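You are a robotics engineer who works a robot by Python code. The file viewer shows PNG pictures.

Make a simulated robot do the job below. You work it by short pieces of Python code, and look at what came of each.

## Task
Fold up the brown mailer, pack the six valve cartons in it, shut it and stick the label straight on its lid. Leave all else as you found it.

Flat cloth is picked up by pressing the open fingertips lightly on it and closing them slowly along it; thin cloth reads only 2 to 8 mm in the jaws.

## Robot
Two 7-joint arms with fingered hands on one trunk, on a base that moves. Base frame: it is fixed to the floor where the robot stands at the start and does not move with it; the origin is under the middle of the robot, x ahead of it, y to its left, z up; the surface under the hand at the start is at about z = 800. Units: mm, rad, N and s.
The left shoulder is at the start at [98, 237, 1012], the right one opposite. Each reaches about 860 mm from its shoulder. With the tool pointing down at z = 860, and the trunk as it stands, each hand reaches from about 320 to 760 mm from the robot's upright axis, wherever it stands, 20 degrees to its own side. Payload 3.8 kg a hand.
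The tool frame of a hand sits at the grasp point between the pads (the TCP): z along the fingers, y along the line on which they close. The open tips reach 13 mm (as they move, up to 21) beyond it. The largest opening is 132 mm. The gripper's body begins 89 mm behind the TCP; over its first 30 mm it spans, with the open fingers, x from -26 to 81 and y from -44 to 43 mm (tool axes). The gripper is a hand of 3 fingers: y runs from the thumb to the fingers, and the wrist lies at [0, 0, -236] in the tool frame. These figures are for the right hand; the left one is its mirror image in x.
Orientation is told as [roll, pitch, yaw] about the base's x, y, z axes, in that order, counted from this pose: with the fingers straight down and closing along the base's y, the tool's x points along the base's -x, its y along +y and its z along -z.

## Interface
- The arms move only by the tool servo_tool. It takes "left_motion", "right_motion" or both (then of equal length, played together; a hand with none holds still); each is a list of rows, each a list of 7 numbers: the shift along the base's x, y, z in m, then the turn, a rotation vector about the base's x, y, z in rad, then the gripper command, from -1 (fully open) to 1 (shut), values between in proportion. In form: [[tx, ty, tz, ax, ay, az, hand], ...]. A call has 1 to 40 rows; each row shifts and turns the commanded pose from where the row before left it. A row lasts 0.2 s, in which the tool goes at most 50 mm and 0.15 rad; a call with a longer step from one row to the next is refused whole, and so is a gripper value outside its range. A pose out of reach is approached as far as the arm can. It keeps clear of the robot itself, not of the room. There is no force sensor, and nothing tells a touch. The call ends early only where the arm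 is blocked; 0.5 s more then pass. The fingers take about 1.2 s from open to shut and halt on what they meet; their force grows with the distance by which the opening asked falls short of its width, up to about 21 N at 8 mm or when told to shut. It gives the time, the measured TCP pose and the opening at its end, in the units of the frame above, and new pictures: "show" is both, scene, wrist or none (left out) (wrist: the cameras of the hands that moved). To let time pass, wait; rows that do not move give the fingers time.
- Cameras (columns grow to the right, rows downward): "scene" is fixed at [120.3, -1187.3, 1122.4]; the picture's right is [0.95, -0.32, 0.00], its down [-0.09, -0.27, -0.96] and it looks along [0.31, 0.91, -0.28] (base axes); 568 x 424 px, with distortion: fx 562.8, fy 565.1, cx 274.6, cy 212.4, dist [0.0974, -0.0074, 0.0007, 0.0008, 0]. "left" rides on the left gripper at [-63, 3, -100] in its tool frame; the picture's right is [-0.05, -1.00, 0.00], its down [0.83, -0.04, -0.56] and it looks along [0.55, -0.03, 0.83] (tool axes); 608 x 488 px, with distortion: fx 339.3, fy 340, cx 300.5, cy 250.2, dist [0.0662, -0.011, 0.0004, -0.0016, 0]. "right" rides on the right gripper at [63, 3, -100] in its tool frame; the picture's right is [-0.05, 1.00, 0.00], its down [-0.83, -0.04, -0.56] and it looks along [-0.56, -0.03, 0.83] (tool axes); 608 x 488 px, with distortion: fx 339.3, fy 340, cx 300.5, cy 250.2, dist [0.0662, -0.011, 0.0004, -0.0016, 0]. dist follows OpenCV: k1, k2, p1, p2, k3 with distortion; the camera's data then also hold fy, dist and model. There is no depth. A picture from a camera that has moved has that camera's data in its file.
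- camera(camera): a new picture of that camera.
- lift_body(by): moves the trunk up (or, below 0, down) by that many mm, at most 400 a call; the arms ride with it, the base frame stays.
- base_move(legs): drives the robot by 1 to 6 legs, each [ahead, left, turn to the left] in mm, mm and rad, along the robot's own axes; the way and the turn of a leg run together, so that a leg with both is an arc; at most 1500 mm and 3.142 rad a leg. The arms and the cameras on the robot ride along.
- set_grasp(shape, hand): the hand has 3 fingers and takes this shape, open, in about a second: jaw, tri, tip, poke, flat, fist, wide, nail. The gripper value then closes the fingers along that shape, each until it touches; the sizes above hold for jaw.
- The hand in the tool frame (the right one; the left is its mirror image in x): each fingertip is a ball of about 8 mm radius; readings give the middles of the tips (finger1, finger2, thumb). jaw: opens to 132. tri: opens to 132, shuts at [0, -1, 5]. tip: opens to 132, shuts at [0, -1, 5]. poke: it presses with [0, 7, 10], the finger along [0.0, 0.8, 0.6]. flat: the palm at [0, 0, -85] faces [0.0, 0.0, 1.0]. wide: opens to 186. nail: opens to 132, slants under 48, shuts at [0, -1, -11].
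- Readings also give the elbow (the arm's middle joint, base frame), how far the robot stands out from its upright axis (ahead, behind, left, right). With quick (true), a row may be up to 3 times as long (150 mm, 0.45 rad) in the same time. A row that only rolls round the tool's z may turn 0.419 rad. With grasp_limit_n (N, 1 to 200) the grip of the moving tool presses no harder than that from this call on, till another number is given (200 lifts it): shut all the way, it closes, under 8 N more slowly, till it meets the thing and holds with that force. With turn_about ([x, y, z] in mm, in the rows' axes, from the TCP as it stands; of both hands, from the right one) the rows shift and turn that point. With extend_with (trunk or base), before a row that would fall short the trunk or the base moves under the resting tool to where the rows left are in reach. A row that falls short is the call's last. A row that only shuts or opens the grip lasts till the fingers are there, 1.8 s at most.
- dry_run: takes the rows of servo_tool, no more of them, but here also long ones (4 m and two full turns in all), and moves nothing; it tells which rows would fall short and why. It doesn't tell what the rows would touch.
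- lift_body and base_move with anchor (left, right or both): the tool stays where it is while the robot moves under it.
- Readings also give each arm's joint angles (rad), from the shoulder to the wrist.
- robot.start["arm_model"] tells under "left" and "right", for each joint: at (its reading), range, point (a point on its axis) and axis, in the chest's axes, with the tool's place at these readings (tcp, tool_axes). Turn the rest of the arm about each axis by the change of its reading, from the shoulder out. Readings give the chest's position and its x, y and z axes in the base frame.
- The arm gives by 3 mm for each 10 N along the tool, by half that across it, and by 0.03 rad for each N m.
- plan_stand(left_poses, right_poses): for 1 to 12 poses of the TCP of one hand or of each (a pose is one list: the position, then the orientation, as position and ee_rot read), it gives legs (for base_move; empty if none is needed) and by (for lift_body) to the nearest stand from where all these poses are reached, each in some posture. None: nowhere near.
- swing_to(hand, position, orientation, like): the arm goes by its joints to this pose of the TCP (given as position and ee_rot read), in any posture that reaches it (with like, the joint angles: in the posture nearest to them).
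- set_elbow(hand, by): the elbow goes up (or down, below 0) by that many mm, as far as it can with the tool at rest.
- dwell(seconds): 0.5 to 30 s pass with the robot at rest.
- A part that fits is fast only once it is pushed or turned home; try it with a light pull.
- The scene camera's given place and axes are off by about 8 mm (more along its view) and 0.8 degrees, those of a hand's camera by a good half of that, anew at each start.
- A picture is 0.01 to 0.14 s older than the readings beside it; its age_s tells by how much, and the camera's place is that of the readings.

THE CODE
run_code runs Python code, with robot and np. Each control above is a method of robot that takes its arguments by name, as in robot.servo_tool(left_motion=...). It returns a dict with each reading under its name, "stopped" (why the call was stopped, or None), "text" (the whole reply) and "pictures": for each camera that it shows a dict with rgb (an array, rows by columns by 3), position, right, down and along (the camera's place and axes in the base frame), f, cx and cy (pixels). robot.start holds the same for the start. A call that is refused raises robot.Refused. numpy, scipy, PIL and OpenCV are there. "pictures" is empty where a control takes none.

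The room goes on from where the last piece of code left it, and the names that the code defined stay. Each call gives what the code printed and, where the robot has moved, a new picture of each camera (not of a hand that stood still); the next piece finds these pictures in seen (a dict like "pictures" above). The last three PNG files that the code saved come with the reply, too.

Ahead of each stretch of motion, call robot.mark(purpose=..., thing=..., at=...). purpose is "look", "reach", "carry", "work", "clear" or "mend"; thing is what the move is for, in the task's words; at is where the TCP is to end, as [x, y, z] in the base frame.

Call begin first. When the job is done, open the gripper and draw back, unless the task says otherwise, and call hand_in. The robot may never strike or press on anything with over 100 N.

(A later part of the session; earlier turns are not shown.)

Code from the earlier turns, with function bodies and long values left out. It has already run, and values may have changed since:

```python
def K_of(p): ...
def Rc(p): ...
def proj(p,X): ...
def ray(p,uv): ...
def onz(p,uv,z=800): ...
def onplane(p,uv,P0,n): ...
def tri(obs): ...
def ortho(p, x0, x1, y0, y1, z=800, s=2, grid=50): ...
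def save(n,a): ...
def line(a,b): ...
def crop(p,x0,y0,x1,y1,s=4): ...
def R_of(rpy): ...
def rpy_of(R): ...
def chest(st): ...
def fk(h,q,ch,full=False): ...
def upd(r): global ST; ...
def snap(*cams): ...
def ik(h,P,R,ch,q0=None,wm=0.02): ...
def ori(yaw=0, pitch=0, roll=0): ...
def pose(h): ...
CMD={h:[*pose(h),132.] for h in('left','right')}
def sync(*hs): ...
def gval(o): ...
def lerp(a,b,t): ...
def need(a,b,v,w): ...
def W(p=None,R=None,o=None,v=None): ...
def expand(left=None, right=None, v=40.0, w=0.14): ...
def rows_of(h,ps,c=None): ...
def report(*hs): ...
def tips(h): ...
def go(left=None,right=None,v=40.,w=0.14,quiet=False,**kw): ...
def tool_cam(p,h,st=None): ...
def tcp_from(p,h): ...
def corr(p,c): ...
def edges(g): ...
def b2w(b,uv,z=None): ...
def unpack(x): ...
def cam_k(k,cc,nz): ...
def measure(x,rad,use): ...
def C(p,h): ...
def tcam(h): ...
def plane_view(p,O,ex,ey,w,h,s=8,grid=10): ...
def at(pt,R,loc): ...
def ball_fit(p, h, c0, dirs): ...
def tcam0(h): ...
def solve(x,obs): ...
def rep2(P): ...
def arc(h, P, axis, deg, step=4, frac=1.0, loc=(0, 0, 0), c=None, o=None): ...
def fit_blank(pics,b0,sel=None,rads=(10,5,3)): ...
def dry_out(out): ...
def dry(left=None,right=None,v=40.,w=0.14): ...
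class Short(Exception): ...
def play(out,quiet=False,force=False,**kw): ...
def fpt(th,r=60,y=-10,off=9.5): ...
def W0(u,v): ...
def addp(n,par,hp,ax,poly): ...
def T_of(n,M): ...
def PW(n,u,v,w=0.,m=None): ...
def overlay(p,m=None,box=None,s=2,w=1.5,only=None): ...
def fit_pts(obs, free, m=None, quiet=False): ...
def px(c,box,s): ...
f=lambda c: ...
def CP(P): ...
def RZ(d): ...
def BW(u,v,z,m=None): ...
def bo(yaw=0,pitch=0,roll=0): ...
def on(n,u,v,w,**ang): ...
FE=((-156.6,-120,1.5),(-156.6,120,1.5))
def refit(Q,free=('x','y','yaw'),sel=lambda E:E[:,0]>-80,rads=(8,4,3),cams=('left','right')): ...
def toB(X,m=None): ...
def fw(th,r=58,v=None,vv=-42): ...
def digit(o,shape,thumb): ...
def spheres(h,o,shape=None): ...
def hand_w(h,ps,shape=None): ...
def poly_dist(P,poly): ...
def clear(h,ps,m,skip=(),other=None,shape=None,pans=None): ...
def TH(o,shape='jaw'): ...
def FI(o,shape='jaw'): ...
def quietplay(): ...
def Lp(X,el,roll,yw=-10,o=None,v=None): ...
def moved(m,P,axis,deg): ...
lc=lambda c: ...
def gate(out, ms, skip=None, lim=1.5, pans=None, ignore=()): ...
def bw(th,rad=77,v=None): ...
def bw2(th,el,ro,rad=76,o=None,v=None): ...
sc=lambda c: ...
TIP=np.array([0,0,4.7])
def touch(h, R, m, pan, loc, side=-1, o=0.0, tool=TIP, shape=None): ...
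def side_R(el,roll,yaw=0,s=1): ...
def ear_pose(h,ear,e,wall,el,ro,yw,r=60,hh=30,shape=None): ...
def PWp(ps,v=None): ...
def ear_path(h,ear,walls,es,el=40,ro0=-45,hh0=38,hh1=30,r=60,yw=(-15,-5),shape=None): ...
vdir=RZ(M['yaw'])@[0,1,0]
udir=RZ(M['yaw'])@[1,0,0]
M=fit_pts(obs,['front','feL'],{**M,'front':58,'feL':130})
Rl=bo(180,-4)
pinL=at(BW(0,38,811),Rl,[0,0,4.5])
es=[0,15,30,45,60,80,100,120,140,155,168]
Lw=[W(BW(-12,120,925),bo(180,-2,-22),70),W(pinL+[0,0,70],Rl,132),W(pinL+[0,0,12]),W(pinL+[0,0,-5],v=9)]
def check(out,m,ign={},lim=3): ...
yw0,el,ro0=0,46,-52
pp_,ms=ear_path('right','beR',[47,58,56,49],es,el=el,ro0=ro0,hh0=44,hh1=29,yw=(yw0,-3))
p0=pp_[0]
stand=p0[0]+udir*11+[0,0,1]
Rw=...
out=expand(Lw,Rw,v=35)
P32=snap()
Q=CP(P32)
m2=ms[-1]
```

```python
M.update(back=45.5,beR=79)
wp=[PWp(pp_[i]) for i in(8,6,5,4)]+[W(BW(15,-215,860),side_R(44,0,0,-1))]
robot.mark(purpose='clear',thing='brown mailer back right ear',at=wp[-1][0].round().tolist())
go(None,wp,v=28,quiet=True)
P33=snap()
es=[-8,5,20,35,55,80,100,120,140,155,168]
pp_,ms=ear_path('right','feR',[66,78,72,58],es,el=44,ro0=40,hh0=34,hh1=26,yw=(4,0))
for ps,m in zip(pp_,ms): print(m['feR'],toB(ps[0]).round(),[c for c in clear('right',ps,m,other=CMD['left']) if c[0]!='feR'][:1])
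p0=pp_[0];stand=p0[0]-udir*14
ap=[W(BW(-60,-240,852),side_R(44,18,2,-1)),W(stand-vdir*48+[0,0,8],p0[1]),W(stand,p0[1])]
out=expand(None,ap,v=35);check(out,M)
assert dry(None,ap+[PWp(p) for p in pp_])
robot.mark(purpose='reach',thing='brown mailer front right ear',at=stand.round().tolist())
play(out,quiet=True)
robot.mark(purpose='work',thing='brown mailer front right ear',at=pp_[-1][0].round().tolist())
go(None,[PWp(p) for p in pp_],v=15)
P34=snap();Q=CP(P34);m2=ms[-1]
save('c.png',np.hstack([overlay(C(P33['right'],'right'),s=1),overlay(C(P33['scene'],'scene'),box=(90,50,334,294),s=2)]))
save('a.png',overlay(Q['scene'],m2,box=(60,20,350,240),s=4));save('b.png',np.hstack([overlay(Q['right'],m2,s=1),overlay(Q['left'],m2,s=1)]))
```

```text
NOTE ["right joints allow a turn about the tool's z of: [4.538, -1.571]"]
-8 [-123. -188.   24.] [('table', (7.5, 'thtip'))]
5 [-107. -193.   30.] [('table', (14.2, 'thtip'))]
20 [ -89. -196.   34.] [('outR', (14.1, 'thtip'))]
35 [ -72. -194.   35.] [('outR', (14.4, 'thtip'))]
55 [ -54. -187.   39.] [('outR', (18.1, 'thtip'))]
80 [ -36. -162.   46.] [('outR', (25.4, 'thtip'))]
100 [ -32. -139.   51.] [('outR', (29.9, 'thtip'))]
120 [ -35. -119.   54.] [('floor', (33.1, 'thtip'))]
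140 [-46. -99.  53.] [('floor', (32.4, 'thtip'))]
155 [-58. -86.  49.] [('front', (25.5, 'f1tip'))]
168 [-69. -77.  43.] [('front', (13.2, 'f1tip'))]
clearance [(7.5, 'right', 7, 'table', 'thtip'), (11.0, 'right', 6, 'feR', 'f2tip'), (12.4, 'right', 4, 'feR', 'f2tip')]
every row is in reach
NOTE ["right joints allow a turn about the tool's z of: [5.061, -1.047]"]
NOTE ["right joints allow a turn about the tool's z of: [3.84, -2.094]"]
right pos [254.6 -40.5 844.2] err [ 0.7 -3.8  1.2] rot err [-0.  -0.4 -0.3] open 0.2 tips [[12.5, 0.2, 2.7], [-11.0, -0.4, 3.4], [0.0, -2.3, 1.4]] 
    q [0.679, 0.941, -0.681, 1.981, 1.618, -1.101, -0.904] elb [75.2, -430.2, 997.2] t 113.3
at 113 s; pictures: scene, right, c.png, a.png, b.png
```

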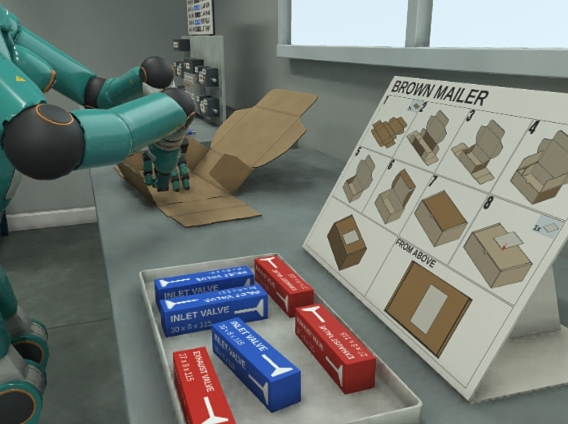

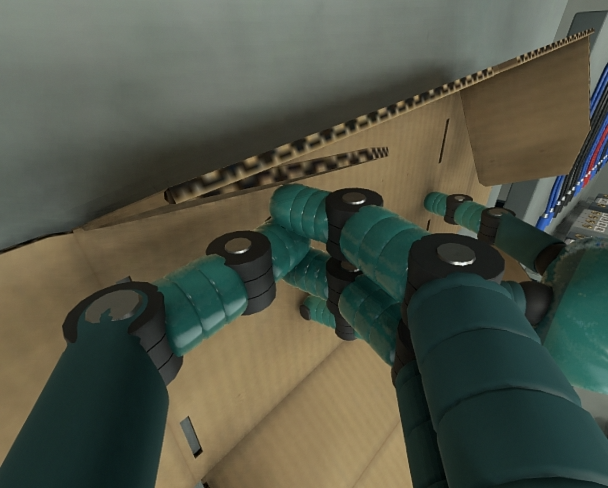

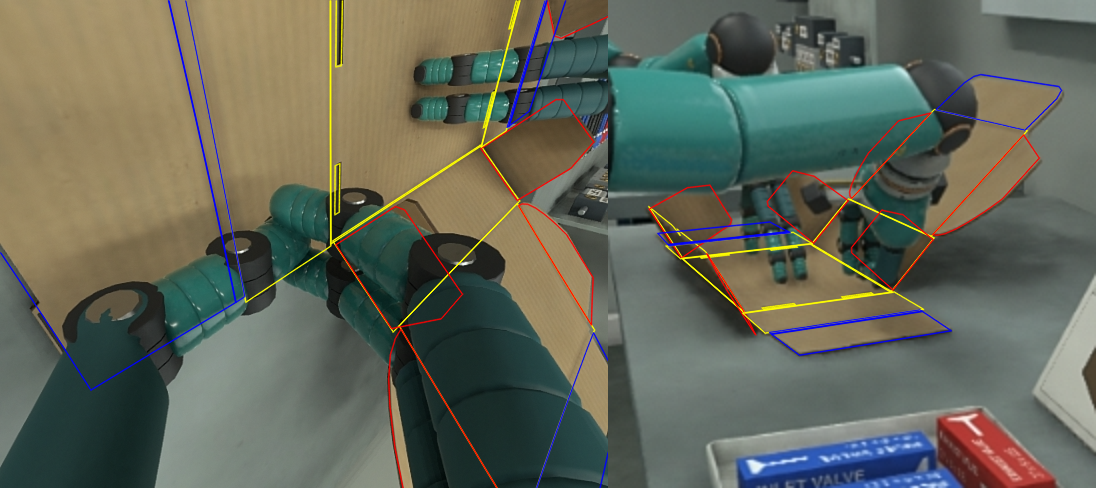

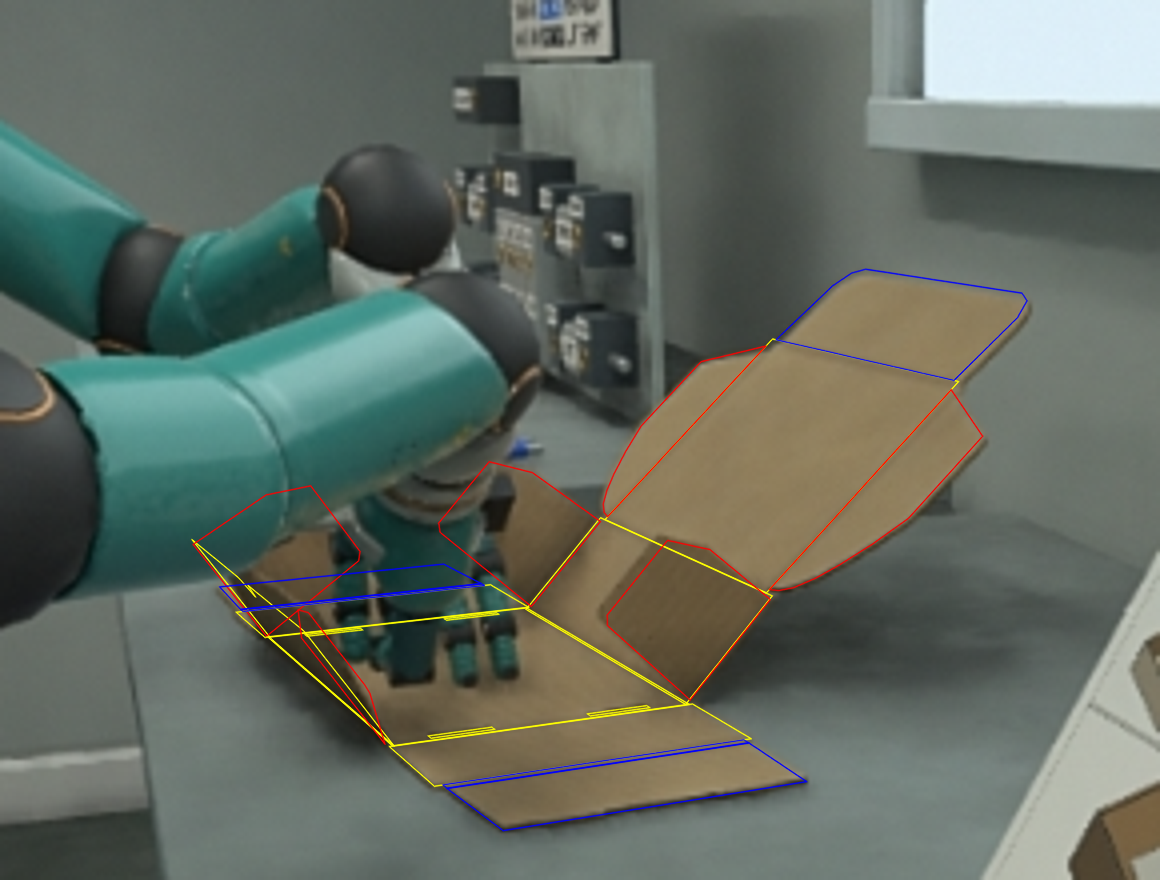

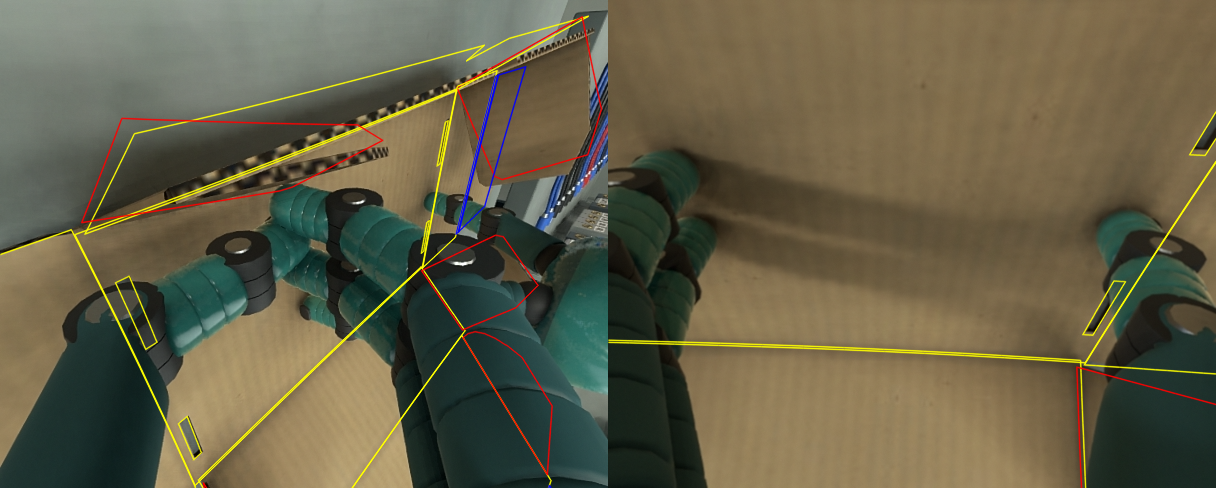

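```python
M.update(feR=86,front=65,beR=85,back=45)
wp=[PWp(pp_[i]) for i in(8,6,5,4)]+[W(BW(-45,-225,862),side_R(40,0,0,-1))]
robot.mark(purpose='clear',thing='brown mailer front right ear',at=wp[-1][0].round().tolist())
go(None,wp,v=28,quiet=True)
OR=40
def Rp(X,el,o=OR,v=None,ro=0,yw=0,s=-1): R=side_R(el,ro,yw,s);return W(at(X,R,TH(o)),R,o,v)
def wall_grip(ang,vv=55,r=52,dz=0,o=None,m=None):
    R=bo(90,ang-90);return W(at(PW('front',-81.2-r,vv,0,{**(m or M),'front':ang}),R,TIP)+[0,0,dz],R,o)
g_=wall_grip(65,o=50)
Lw=[W(CMD['left'][0]+[0,0,50],o=110),W(BW(-45,48,915),bo(125,-10),70),W(g_[0]+[-18,0,52],g_[1],50),g_]
Rw=[None,Rp(BW(-40,-295,850),32),Rp(BW(-40,-306,821),27),None]
out=expand(Lw,Rw,v=35);check(out,M,{'left':('floor','table','outL')})
robot.mark(purpose='reach',thing='brown mailer front wall',at=g_[0].round().tolist())
play(out)
P35=snap();Q=CP(P35)
save('a.png',overlay(Q['scene'],box=(60,20,350,240),s=4));save('b.png',np.hstack([overlay(Q['right'],s=1),overlay(Q['left'],s=1)]))
```

```text
NOTE ["right joints allow a turn about the tool's z of: [4.712, -1.571]"]
clearance [(10.5, 'right', 13, 'table', 'th1'), (10.5, 'right', 14, 'table', 'th1'), (10.5, 'right', 15, 'table', 'th1')]
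Traceback (most recent call last):
  File "code66", line 15, in <module>
    play(out)
    ~~~~^^^^^
  File "code23", line 12, in play
    if not t.startswith('every') and not force: raise Short(t)
                                                ^^^^^^^^^^^^^^
Short: left hand would fall short: row 14, 15, 16 (row 14: the arm would meet the robot's body; short by 8.0 mm and 0.07 rad; the last pose is in reach with the trunk moved by -50.0 mm; with extend_with the robot looks for a place from which the rows are in reach)
at 115 s; pictures: scene, right
```

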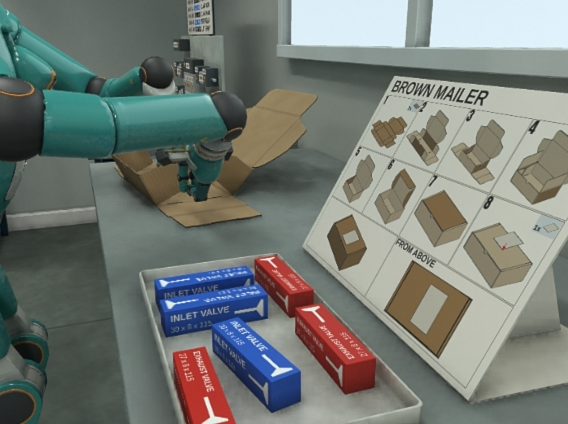

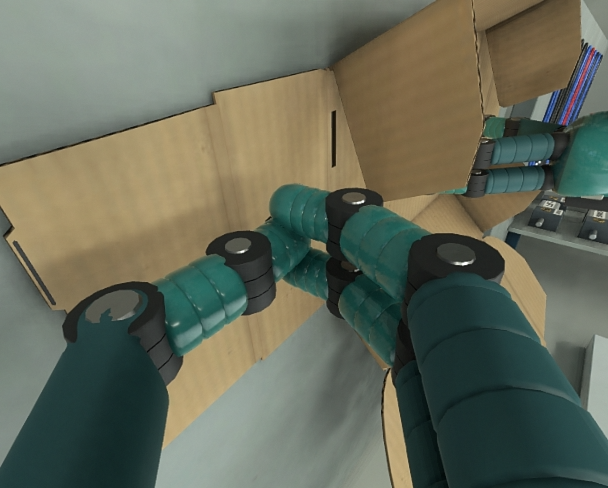

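```python
Q=CP(snap())
M=fit_pts([(Q['right'],'feR',(-86.5,-203.5,-1.5),(366,195)),(Q['right'],'feR',(-138.5,-205.2,-1.5),(468,187)),(Q['right'],'feR',(-150.7,-180.5,-1.5),(480,130))],['front','feR'])
def wall_grip(ang,vv=55,r=52,dz=0,o=None,m=None,pitch=None):
    R=bo(90,max(ang-90,-9) if pitch is None else pitch);return W(at(PW('front',-81.2-r,vv,0,{**(m or M),'front':ang}),R,TIP)+[0,0,dz],R,o)
g_=wall_grip(M['front'],o=54)
Lw=[W(CMD['left'][0]+[0,0,50],o=110),W(BW(-45,48,915),bo(125,-6),70),W(g_[0]+[-4,0,52],g_[1],54),g_]
out=expand(Lw,Rw,v=35);check(out,M,{'left':('floor','table','outL')})
robot.mark(purpose='reach',thing='brown mailer front wall',at=g_[0].round().tolist())
play(out)
P35=snap();Q=CP(P35)
save('a.png',overlay(Q['scene'],box=(60,20,350,240),s=4));save('b.png',np.hstack([overlay(Q['right'],s=1),overlay(Q['left'],s=1)]))
```

```text
{'front': 67.5, 'feR': 93.5} res [ 6.2  1.1 -7.1 -2.  -2.2 -0.3]
clearance [(10.5, 'right', 13, 'table', 'th1'), (10.5, 'right', 14, 'table', 'th1'), (10.5, 'right', 15, 'table', 'th1')]
NOTE ["left joints allow a turn about the tool's z of: [6.283, -1.222]", "right joints allow a turn about the tool's z of: [5.061, -1.396]"]
left pos [201.6  90.5 853.5] err [-1.7  1.1 -0.9] rot err [ 0.1 -0.1 -0. ] open 53.9 tips [[-11.8, 34.6, 5.4], [11.8, 35.0, 4.9], [0.0, -37.0, 3.8]] 
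    q [1.398, 0.675, -1.353, 2.271, -2.023, 1.634, 2.011] elb [226.5, 376.3, 1099.6] t 119.7
right pos [ 313.8 -252.1  847.7] err [-0.2 -2.3 -1. ] rot err [-0.  -0.  -0.1] open 39.1 tips [[12.3, 28.2, 5.1], [-11.9, 28.3, 5.6], [0.2, -28.5, 3.9]] 
    q [0.578, 1.025, -0.389, 1.244, 2.189, -1.555, -1.73] elb [49.1, -457.7, 1012.9] t 119.7
at 120 s; pictures: scene, right, left, a.png, b.png
```

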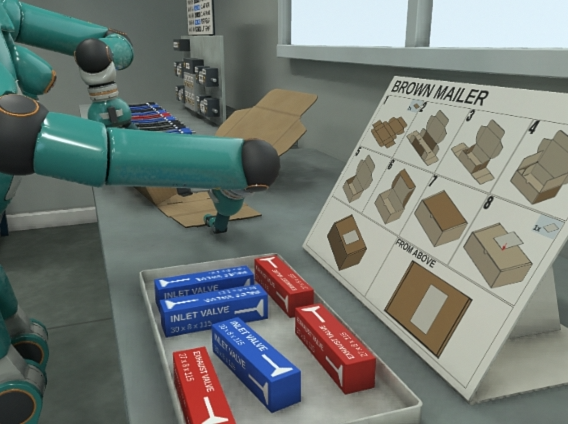

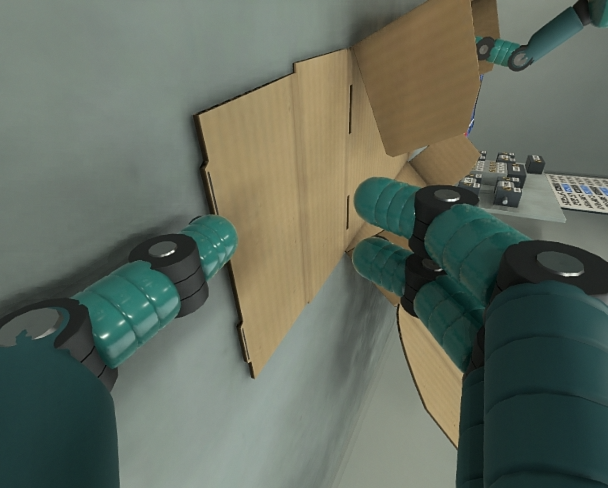

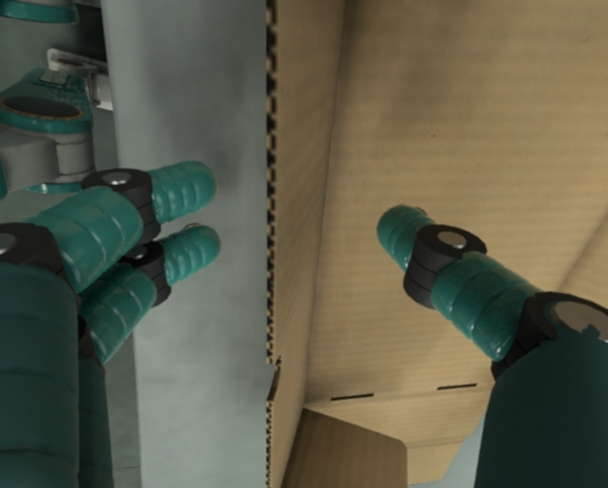

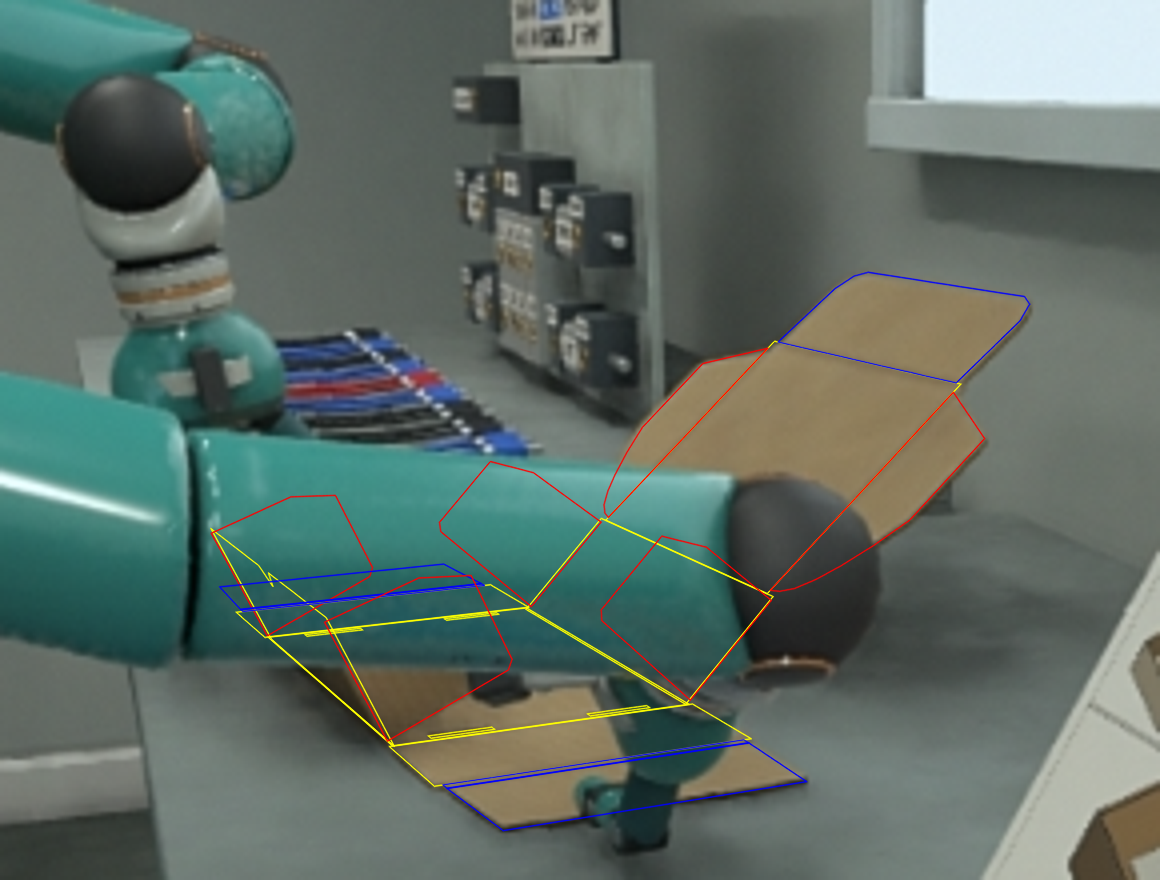

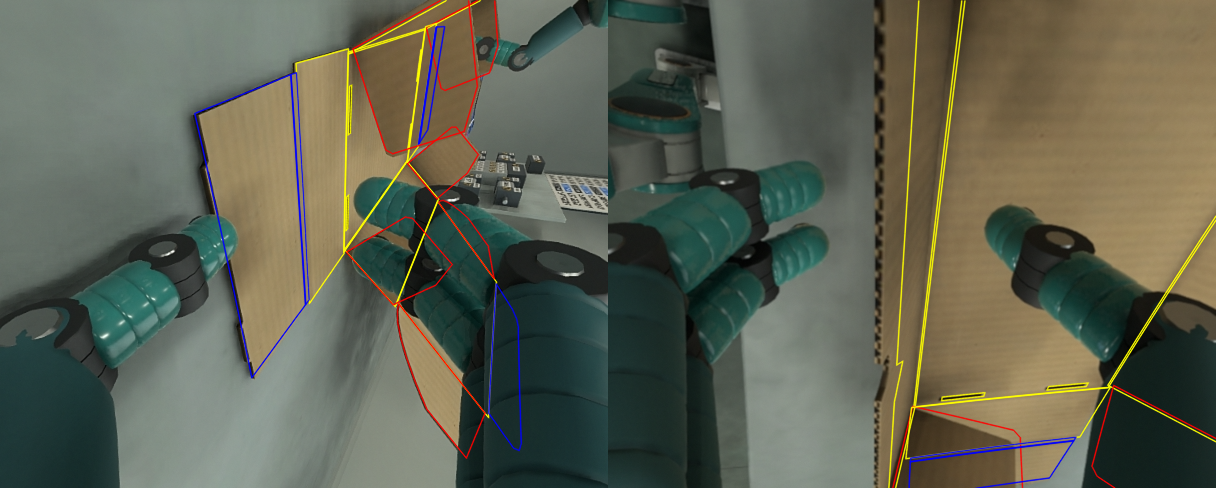

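```python
M=fit_pts([(Q['left'],'front',*FE,(277,10)),(Q['left'],'front',*FE,(274,300)),(Q['left'],'feR',(-86.5,-203.5,1.5),(404,441)),(Q['right'],'feR',(-86.5,-203.5,-1.5),(389,154)),(Q['right'],'feR',(-138.5,-205.2,-1.5),(467,131))],['front','feR'])
g_=wall_grip(M['front'],o=25)
go([g_,W(o=0)],None,quiet=True,grasp_limit_n=200)
bc=BW(81.2,0,801.5)
mL=moved({**M,'front':76},bc,vdir,16)
g2=wall_grip(76,m=mL,pitch=2)
gm=wall_grip(70,m=moved(M,bc,vdir,8),pitch=-4)
robot.mark(purpose='work',thing='brown mailer',at=g2[0].round().tolist())
go([gm,g2],None,v=12)
P36=snap();Q=CP(P36)
save('a.png',overlay(Q['scene'],mL,box=(60,20,350,240),s=4));save('b.png',np.hstack([overlay(Q['right'],mL,s=1),overlay(Q['left'],mL,s=1)]))
```

```text
{'front': 63.3, 'feR': 84.9} res [-2.9 -0.8  1.   8.9  1.4  0.9  2.1 -3.9]
NOTE ["left joints allow a turn about the tool's z of: [6.283, -1.222]"]
NOTE ["left joints allow a turn about the tool's z of: [4.712, -1.222]"]
left pos [230.6  93.8 902.7] err [-1.3  0.4 -0.4] rot err [0.  0.1 0. ] open 0.8 tips [[-12.5, 5.4, 4.8], [11.8, 4.0, 3.8], [0.2, -8.6, 3.1]] 
    q [1.456, 0.75, -1.187, 2.101, -1.682, 1.62, 1.773] elb [228.0, 392.5, 1128.2] t 123.9
at 124 s; pictures: scene, left, a.png, b.png
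```

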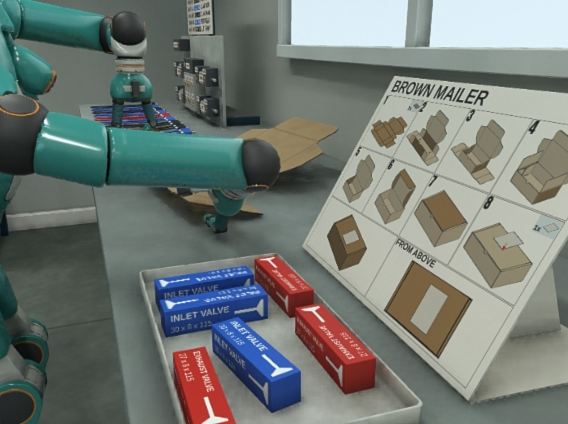

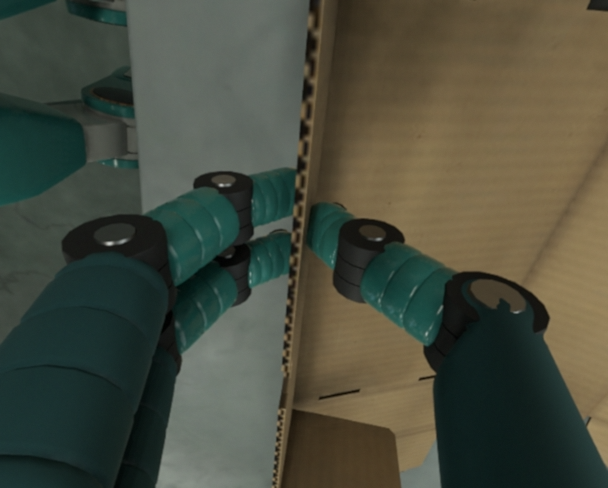

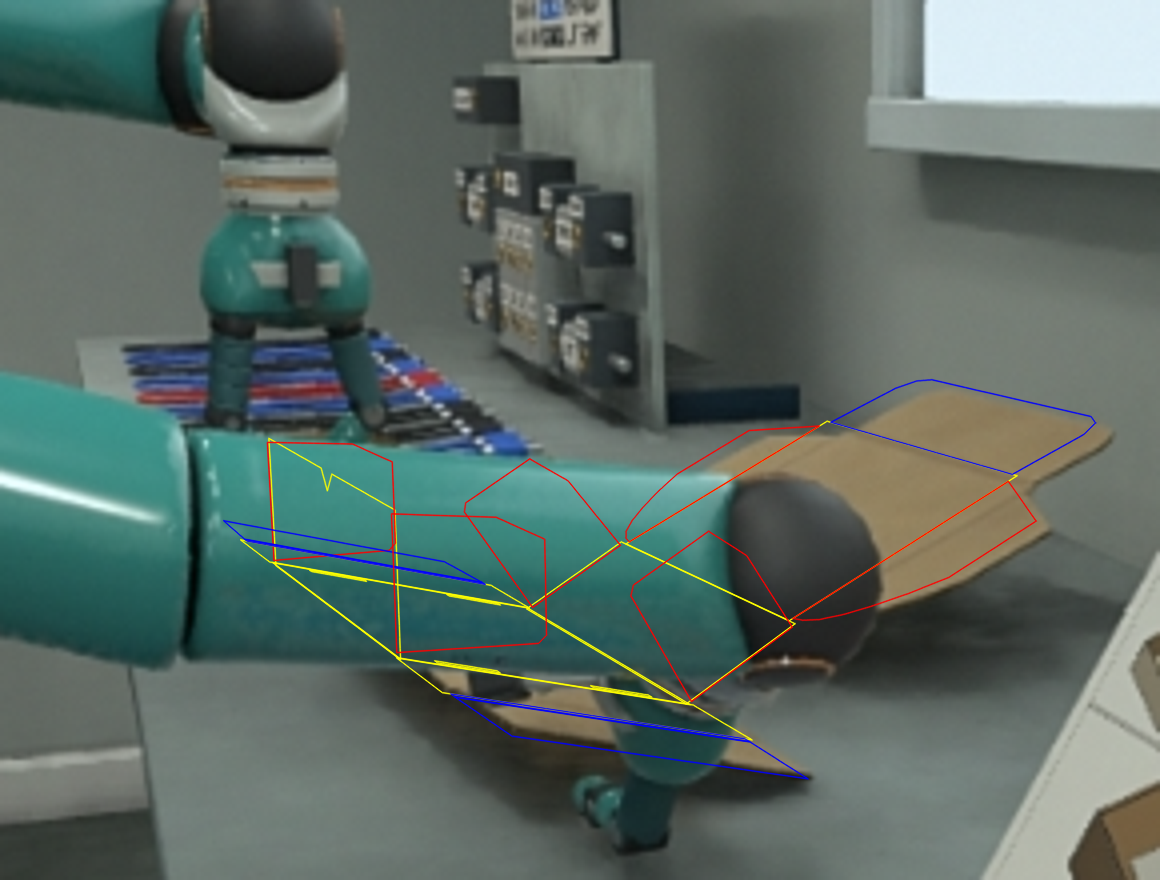

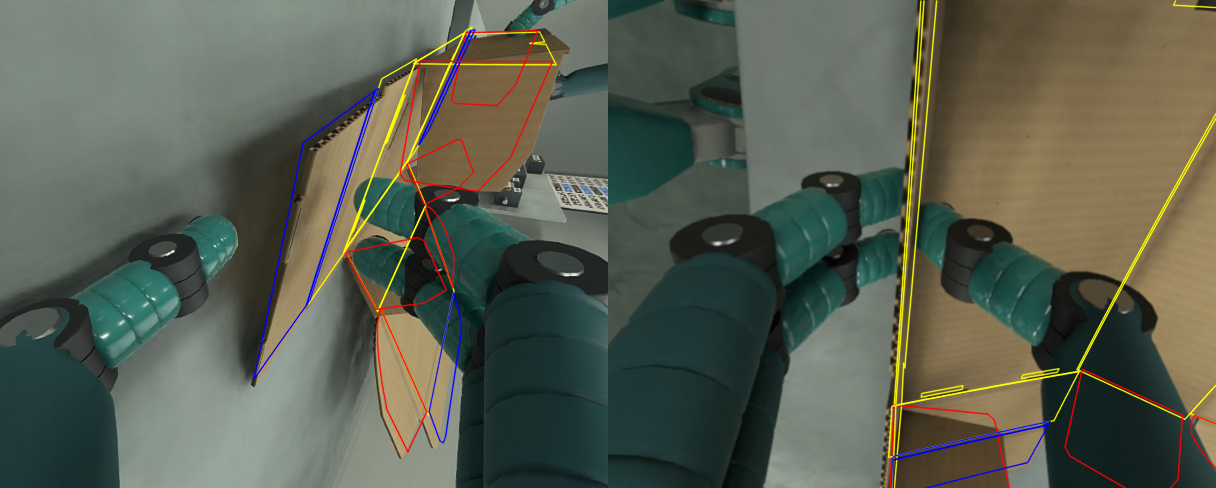

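```python
Rw=[Rp(BW(-32,-264,819),27)]
out=expand(None,Rw,v=15);check(out,mL,lim=2)
robot.mark(purpose='reach',thing='brown mailer right side wall',at=Rw[0][0].round().tolist())
play(out,quiet=True)
M.update(x=M['x']+2,front=80)
g3=wall_grip(80,dz=-4,pitch=-4)
robot.mark(purpose='carry',thing='brown mailer',at=g3[0].round().tolist())
go([wall_grip(78,m=moved(M,bc,vdir,7),pitch=0),g3],None,v=10)
P37=snap();Q=CP(P37);m2={**M,'outR':11}
save('a.png',overlay(Q['scene'],m2,box=(60,20,350,240),s=4));save('b.png',np.hstack([overlay(Q['right'],m2,s=1),overlay(Q['left'],m2,s=1)]))
```

```text
clearance [(2.2, 'right', 2, 'inR', 'th2'), (4.0, 'right', 1, 'inR', 'th2'), (6.0, 'right', 0, 'inR', 'thtip')]
NOTE ["right joints allow a turn about the tool's z of: [5.061, -1.396]"]
NOTE ["left joints allow a turn about the tool's z of: [5.061, -1.222]"]
left pos [215.2  91.5 853.4] err [-1.2  0.5 -0.2] rot err [ 0.1 -0.3 -0.1] open 0.5 tips [[-12.5, 5.4, 4.8], [11.8, 4.0, 3.8], [0.2, -8.6, 3.1]] 
    q [1.388, 0.703, -1.302, 2.189, -1.925, 1.597, 1.894] elb [223.5, 387.8, 1097.2] t 126.5
at 127 s; pictures: scene, right, left, a.png, b.png
```

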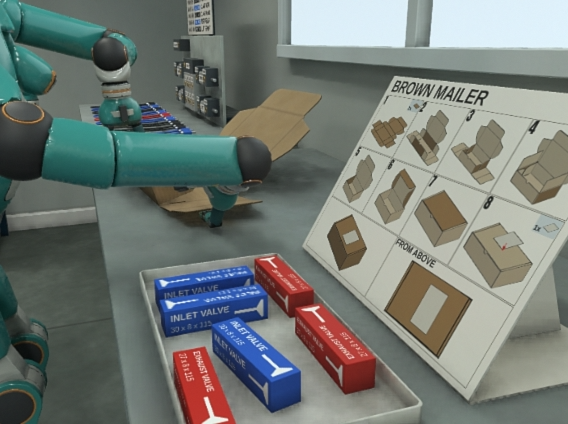

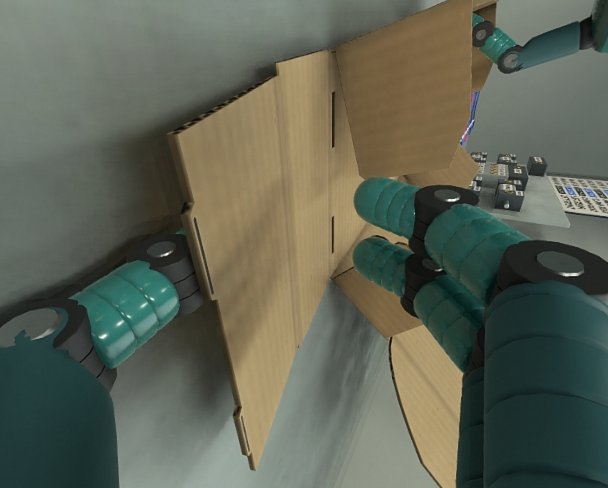

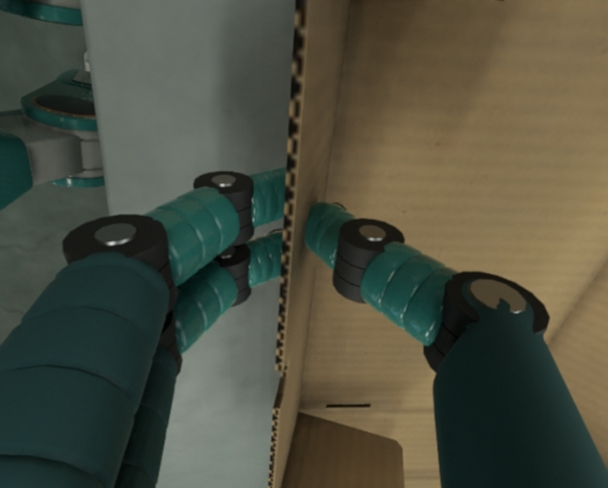

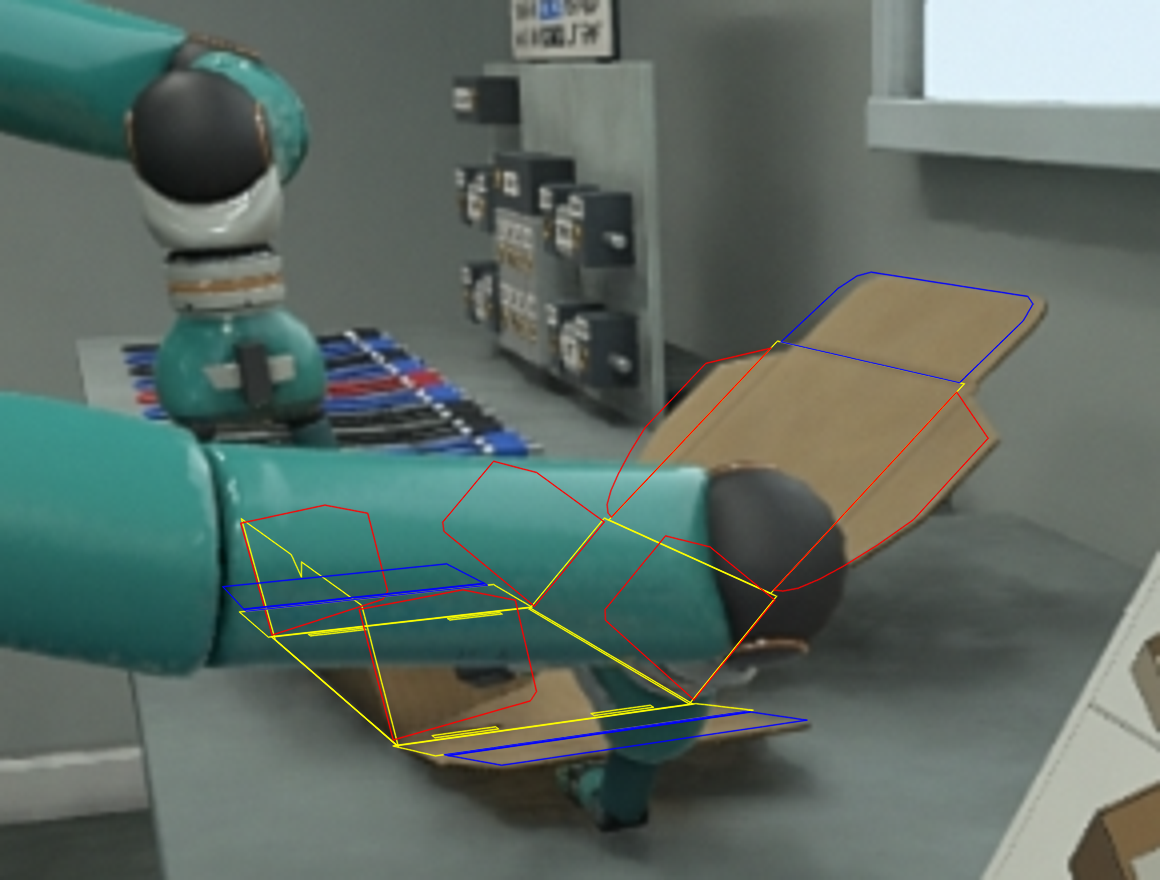

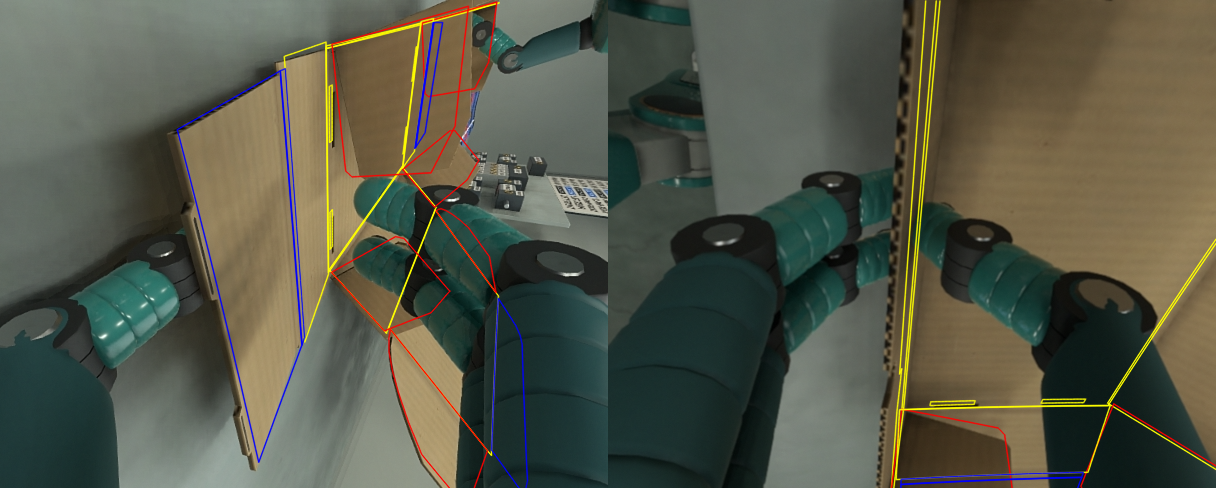

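```python
obs=[(Q['right'],'floor',(-81.5,-130.5,1.5),(335,49)),(Q['right'],'floor',(81.5,-130.5,1.5),(333,277)),(Q['right'],'inR',(-75.8,-286,1.5),(176,133)),(Q['right'],'inR',(75.8,-286,1.5),(256,467)),(Q['right'],'outR',(-83,-206.8,1.5),(277,63)),
(Q['right'],'floor',(-43.2,-124.5,1.5),(333.5,120)),(Q['right'],'floor',(43.2,-124.5,1.5),(333,235)),
(Q['right'],'feR',(-86.5,-203.5,-1.5),(360,175)),(Q['left'],'floor',(-43.2,-124.5,1.5),(348,406)),(Q['left'],'front',*FE,(304,10)),(Q['left'],'front',*FE,(287,300)),(Q['left'],'feR',(-86.5,-203.5,1.5),(400,443)),
(Q['scene'],'wingR',(286.5,-185.7,1.5),sc((1000,438))),(Q['scene'],'floor',(-43.2,-124.5,1.5),sc((478,730)))]
m2=fit_pts(obs,['x','y','z','yaw','roll','front','outR','topR','feR','back'],m2)
R,t=T_of('front',m2);print((tips('left')-t)@R);R,t=T_of('inR',m2);print((tips('right')-t)@R)
```

```text
{'x': 318.3, 'y': 47.6, 'z': 786.2, 'yaw': 7.4, 'roll': -8.5, 'front': 75.8, 'outR': -2.6, 'topR': 7.1, 'feR': 84.4, 'back': 39.5} res [-2.6  1.1 -1.3 -0.4  0.2  0.3 -0.5  0.2 -0.1 -1.5  0.8 -0.7  0.6 -1.1  1.7  2.4  0.4  0.4  0.6 -1.2 -0.3 -0.3 -0.7  0.5 -2.  -1.1]
[[-155.58576753   59.34433012   -2.33319801]
 [-152.76152019   35.16427275   -1.43963633]
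 [-152.98160449   46.51229692   11.40496994]]
[[ -46.82763088 -250.60489984   44.94218409]
 [ -22.63345832 -249.86919103   44.96951432]
 [ -34.25884302 -266.35213298  -11.26093166]]
at 127 s; pictures: none, as the robot has not moved
```

```python
m2=fit_pts(obs,['x','y','yaw','front','outR','topR','feR','back'],{**M,'outR':8})
R,t=T_of('front',m2);print((tips('left')-t)@R);R,t=T_of('inR',m2);print((tips('right')-t)@R)
m3=fit_pts(obs,['x','y','z','yaw','front','outR','topR','feR','back'],m2)
```

```text
{'x': 319.1, 'y': 49.2, 'yaw': 7.2, 'front': 73.0, 'outR': 8.5, 'topR': 4.4, 'feR': 87.1, 'back': 44.7} res [-8.7  2.6 -5.6 -0.6  0.6  0.1 -1.2 -0.6  0.1 -0.5 -3.3  0.1 -2.9 -0.9  0.2  1.8  0.5 -3.3 -0.5  1.3 -1.1 -1.2 -0.7  0.6 -1.6  0.3]
[[-132.05422649   67.50881002   -7.2387334 ]
 [-132.60721856   43.22685518   -5.35967273]
 [-130.57789235   54.98618091    6.94520815]]
[[ -47.12688127 -251.18519144   45.29216362]
 [ -22.93509791 -250.37540136   45.33526645]
 [ -34.47045856 -266.97983358  -10.87797296]]
{'x': 317.6, 'y': 49.0, 'z': 804.6, 'yaw': 7.5, 'front': 74.5, 'outR': 6.6, 'topR': 6.3, 'feR': 87.6, 'back': 43.7} res [-4.3  0.8 -2.2 -0.8  0.1  0.9 -0.1 -0.3 -0.  -1.6  0.7 -1.   0.6 -1.3  2.2  1.5  0.1  0.6 -0.5  0.1 -0.6  0.  -0.3  0.2 -2.1 -1. ]
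at 127 s; pictures: none, as the robot has not moved
```

```python
M.update(x=317.8,y=49,yaw=7.4,front=75,feR=87,back=44)
robot.mark(purpose='work',thing='brown mailer front wall',at=(CMD['left'][0]+udir*4+[0,0,-7]).round().tolist())
go([W(CMD['left'][0]+udir*4+[0,0,-7])],None,v=4)
P38=snap();Q=CP(P38);m2={**M,'outR':9,'topR':5,'front':79}
save('b.png',np.hstack([overlay(Q['right'],m2,s=1),overlay(Q['left'],m2,s=1)]))
```

```text
NOTE ["left joints allow a turn about the tool's z of: [5.061, -1.222]"]
left pos [217.1  90.5 853.4] err [-3.3 -1.   6.8] rot err [ 0.  -0.2 -0.2] open 1.7 tips [[-12.5, 5.4, 4.8], [11.8, 4.0, 3.8], [0.2, -8.6, 3.1]] 
    q [1.391, 0.707, -1.312, 2.175, -1.923, 1.58, 1.88] elb [226.1, 385.8, 1101.8] t 127.5
at 128 s; pictures: scene, b.png
```

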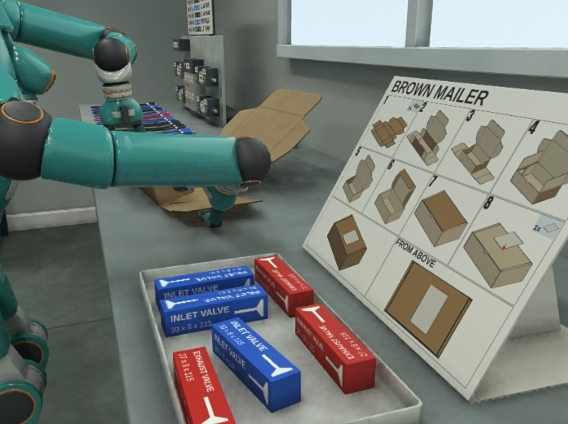

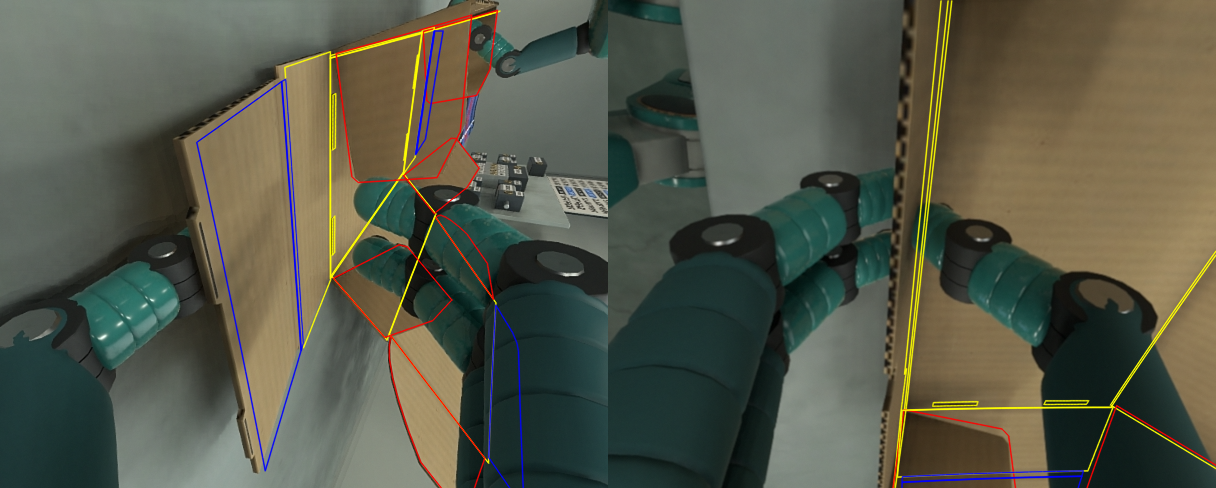

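```python
M.update(x=320.3,y=49,yaw=7.4,front=75)
def sw(th,A=0,B=0,el=None,u=-28,vv=267,s=-1,o=OR,v=None):
    sd='L' if s>0 else 'R';m={**M,'out'+sd:th,'top'+sd:A,'in'+sd:B}
    el=el or np.interp(th+A+B,[10,45,90,150],[27,38,60,72])
    return Rp(PW('in'+sd,u,s*vv,-10,m),el,o,v,s=s),m
ths=[20,30,42,54,66,78,90]
Rw=[sw(t)[0] for t in ths]
fc=BW(-81.2,55,801.7)
Lw=[None,None,None]+arc('left',fc,vdir,14,3.5,0.3,TIP)
print(len(Lw),len(Rw))
for t,w_ in zip(ths,Rw): print(t,[c for c in clear('right',[w_[0],w_[1],OR],{**M,'outR':t},other=CMD['left']) if c[0]!='inR'][0],clear('right',[w_[0],w_[1],OR],{**M,'outR':t},pans=['inR'])[0])
robot.mark(purpose='work',thing='brown mailer right side wall',at=Rw[-1][0].round().tolist())
go(Lw,Rw,v=13)
P39=snap();Q=CP(P39);M.update(outR=88,front=88,feR=90,beR=90)
save('a.png',overlay(Q['scene'],box=(60,20,350,240),s=4));save('b.png',np.hstack([overlay(Q['right'],s=1),overlay(Q['left'],s=1)]))
```

```text
7 7
20 ('table', (30.4, 'thtip')) ('inR', (0.2, 'thtip'))
30 ('topR', (45.1, 'thtip')) ('inR', (0.2, 'thtip'))
42 ('topR', (45.1, 'thtip')) ('inR', (0.2, 'thtip'))
54 ('topR', (45.1, 'thtip')) ('inR', (0.2, 'thtip'))
66 ('topR', (45.1, 'thtip')) ('inR', (0.2, 'thtip'))
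78 ('topR', (45.1, 'thtip')) ('inR', (0.2, 'thtip'))
90 ('topR', (45.1, 'thtip')) ('inR', (0.2, 'thtip'))
NOTE ["left joints allow a turn about the tool's z of: [4.887, -1.396]", "right joints allow a turn about the tool's z of: [3.665, -2.269]"]
left pos [228.1  92.8 852.5] err [-2.6 -0.2  4.2] rot err [ 0.1 -0.3 -0.3] open 2.7 tips [[-12.5, 5.4, 4.8], [11.8, 4.0, 3.8], [0.1, -8.4, 2.2]] 
    q [1.395, 0.724, -1.278, 2.098, -1.831, 1.56, 1.782] elb [225.6, 393.8, 1100.5] t 131.8
right pos [307.3 -73.9 954.4] err [-0.4 -2.2 -1.1] rot err [-0.2 -0.4 -0. ] open 41.1 tips [[12.3, 28.2, 5.1], [-11.9, 28.3, 5.6], [-0.1, -29.8, 4.2]] 
    q [1.087, 1.04, -0.693, 1.96, 1.695, -1.403, -0.654] elb [149.2, -426.5, 1092.6] t 131.8
at 132 s; pictures: scene, right, left, a.png, b.png
```

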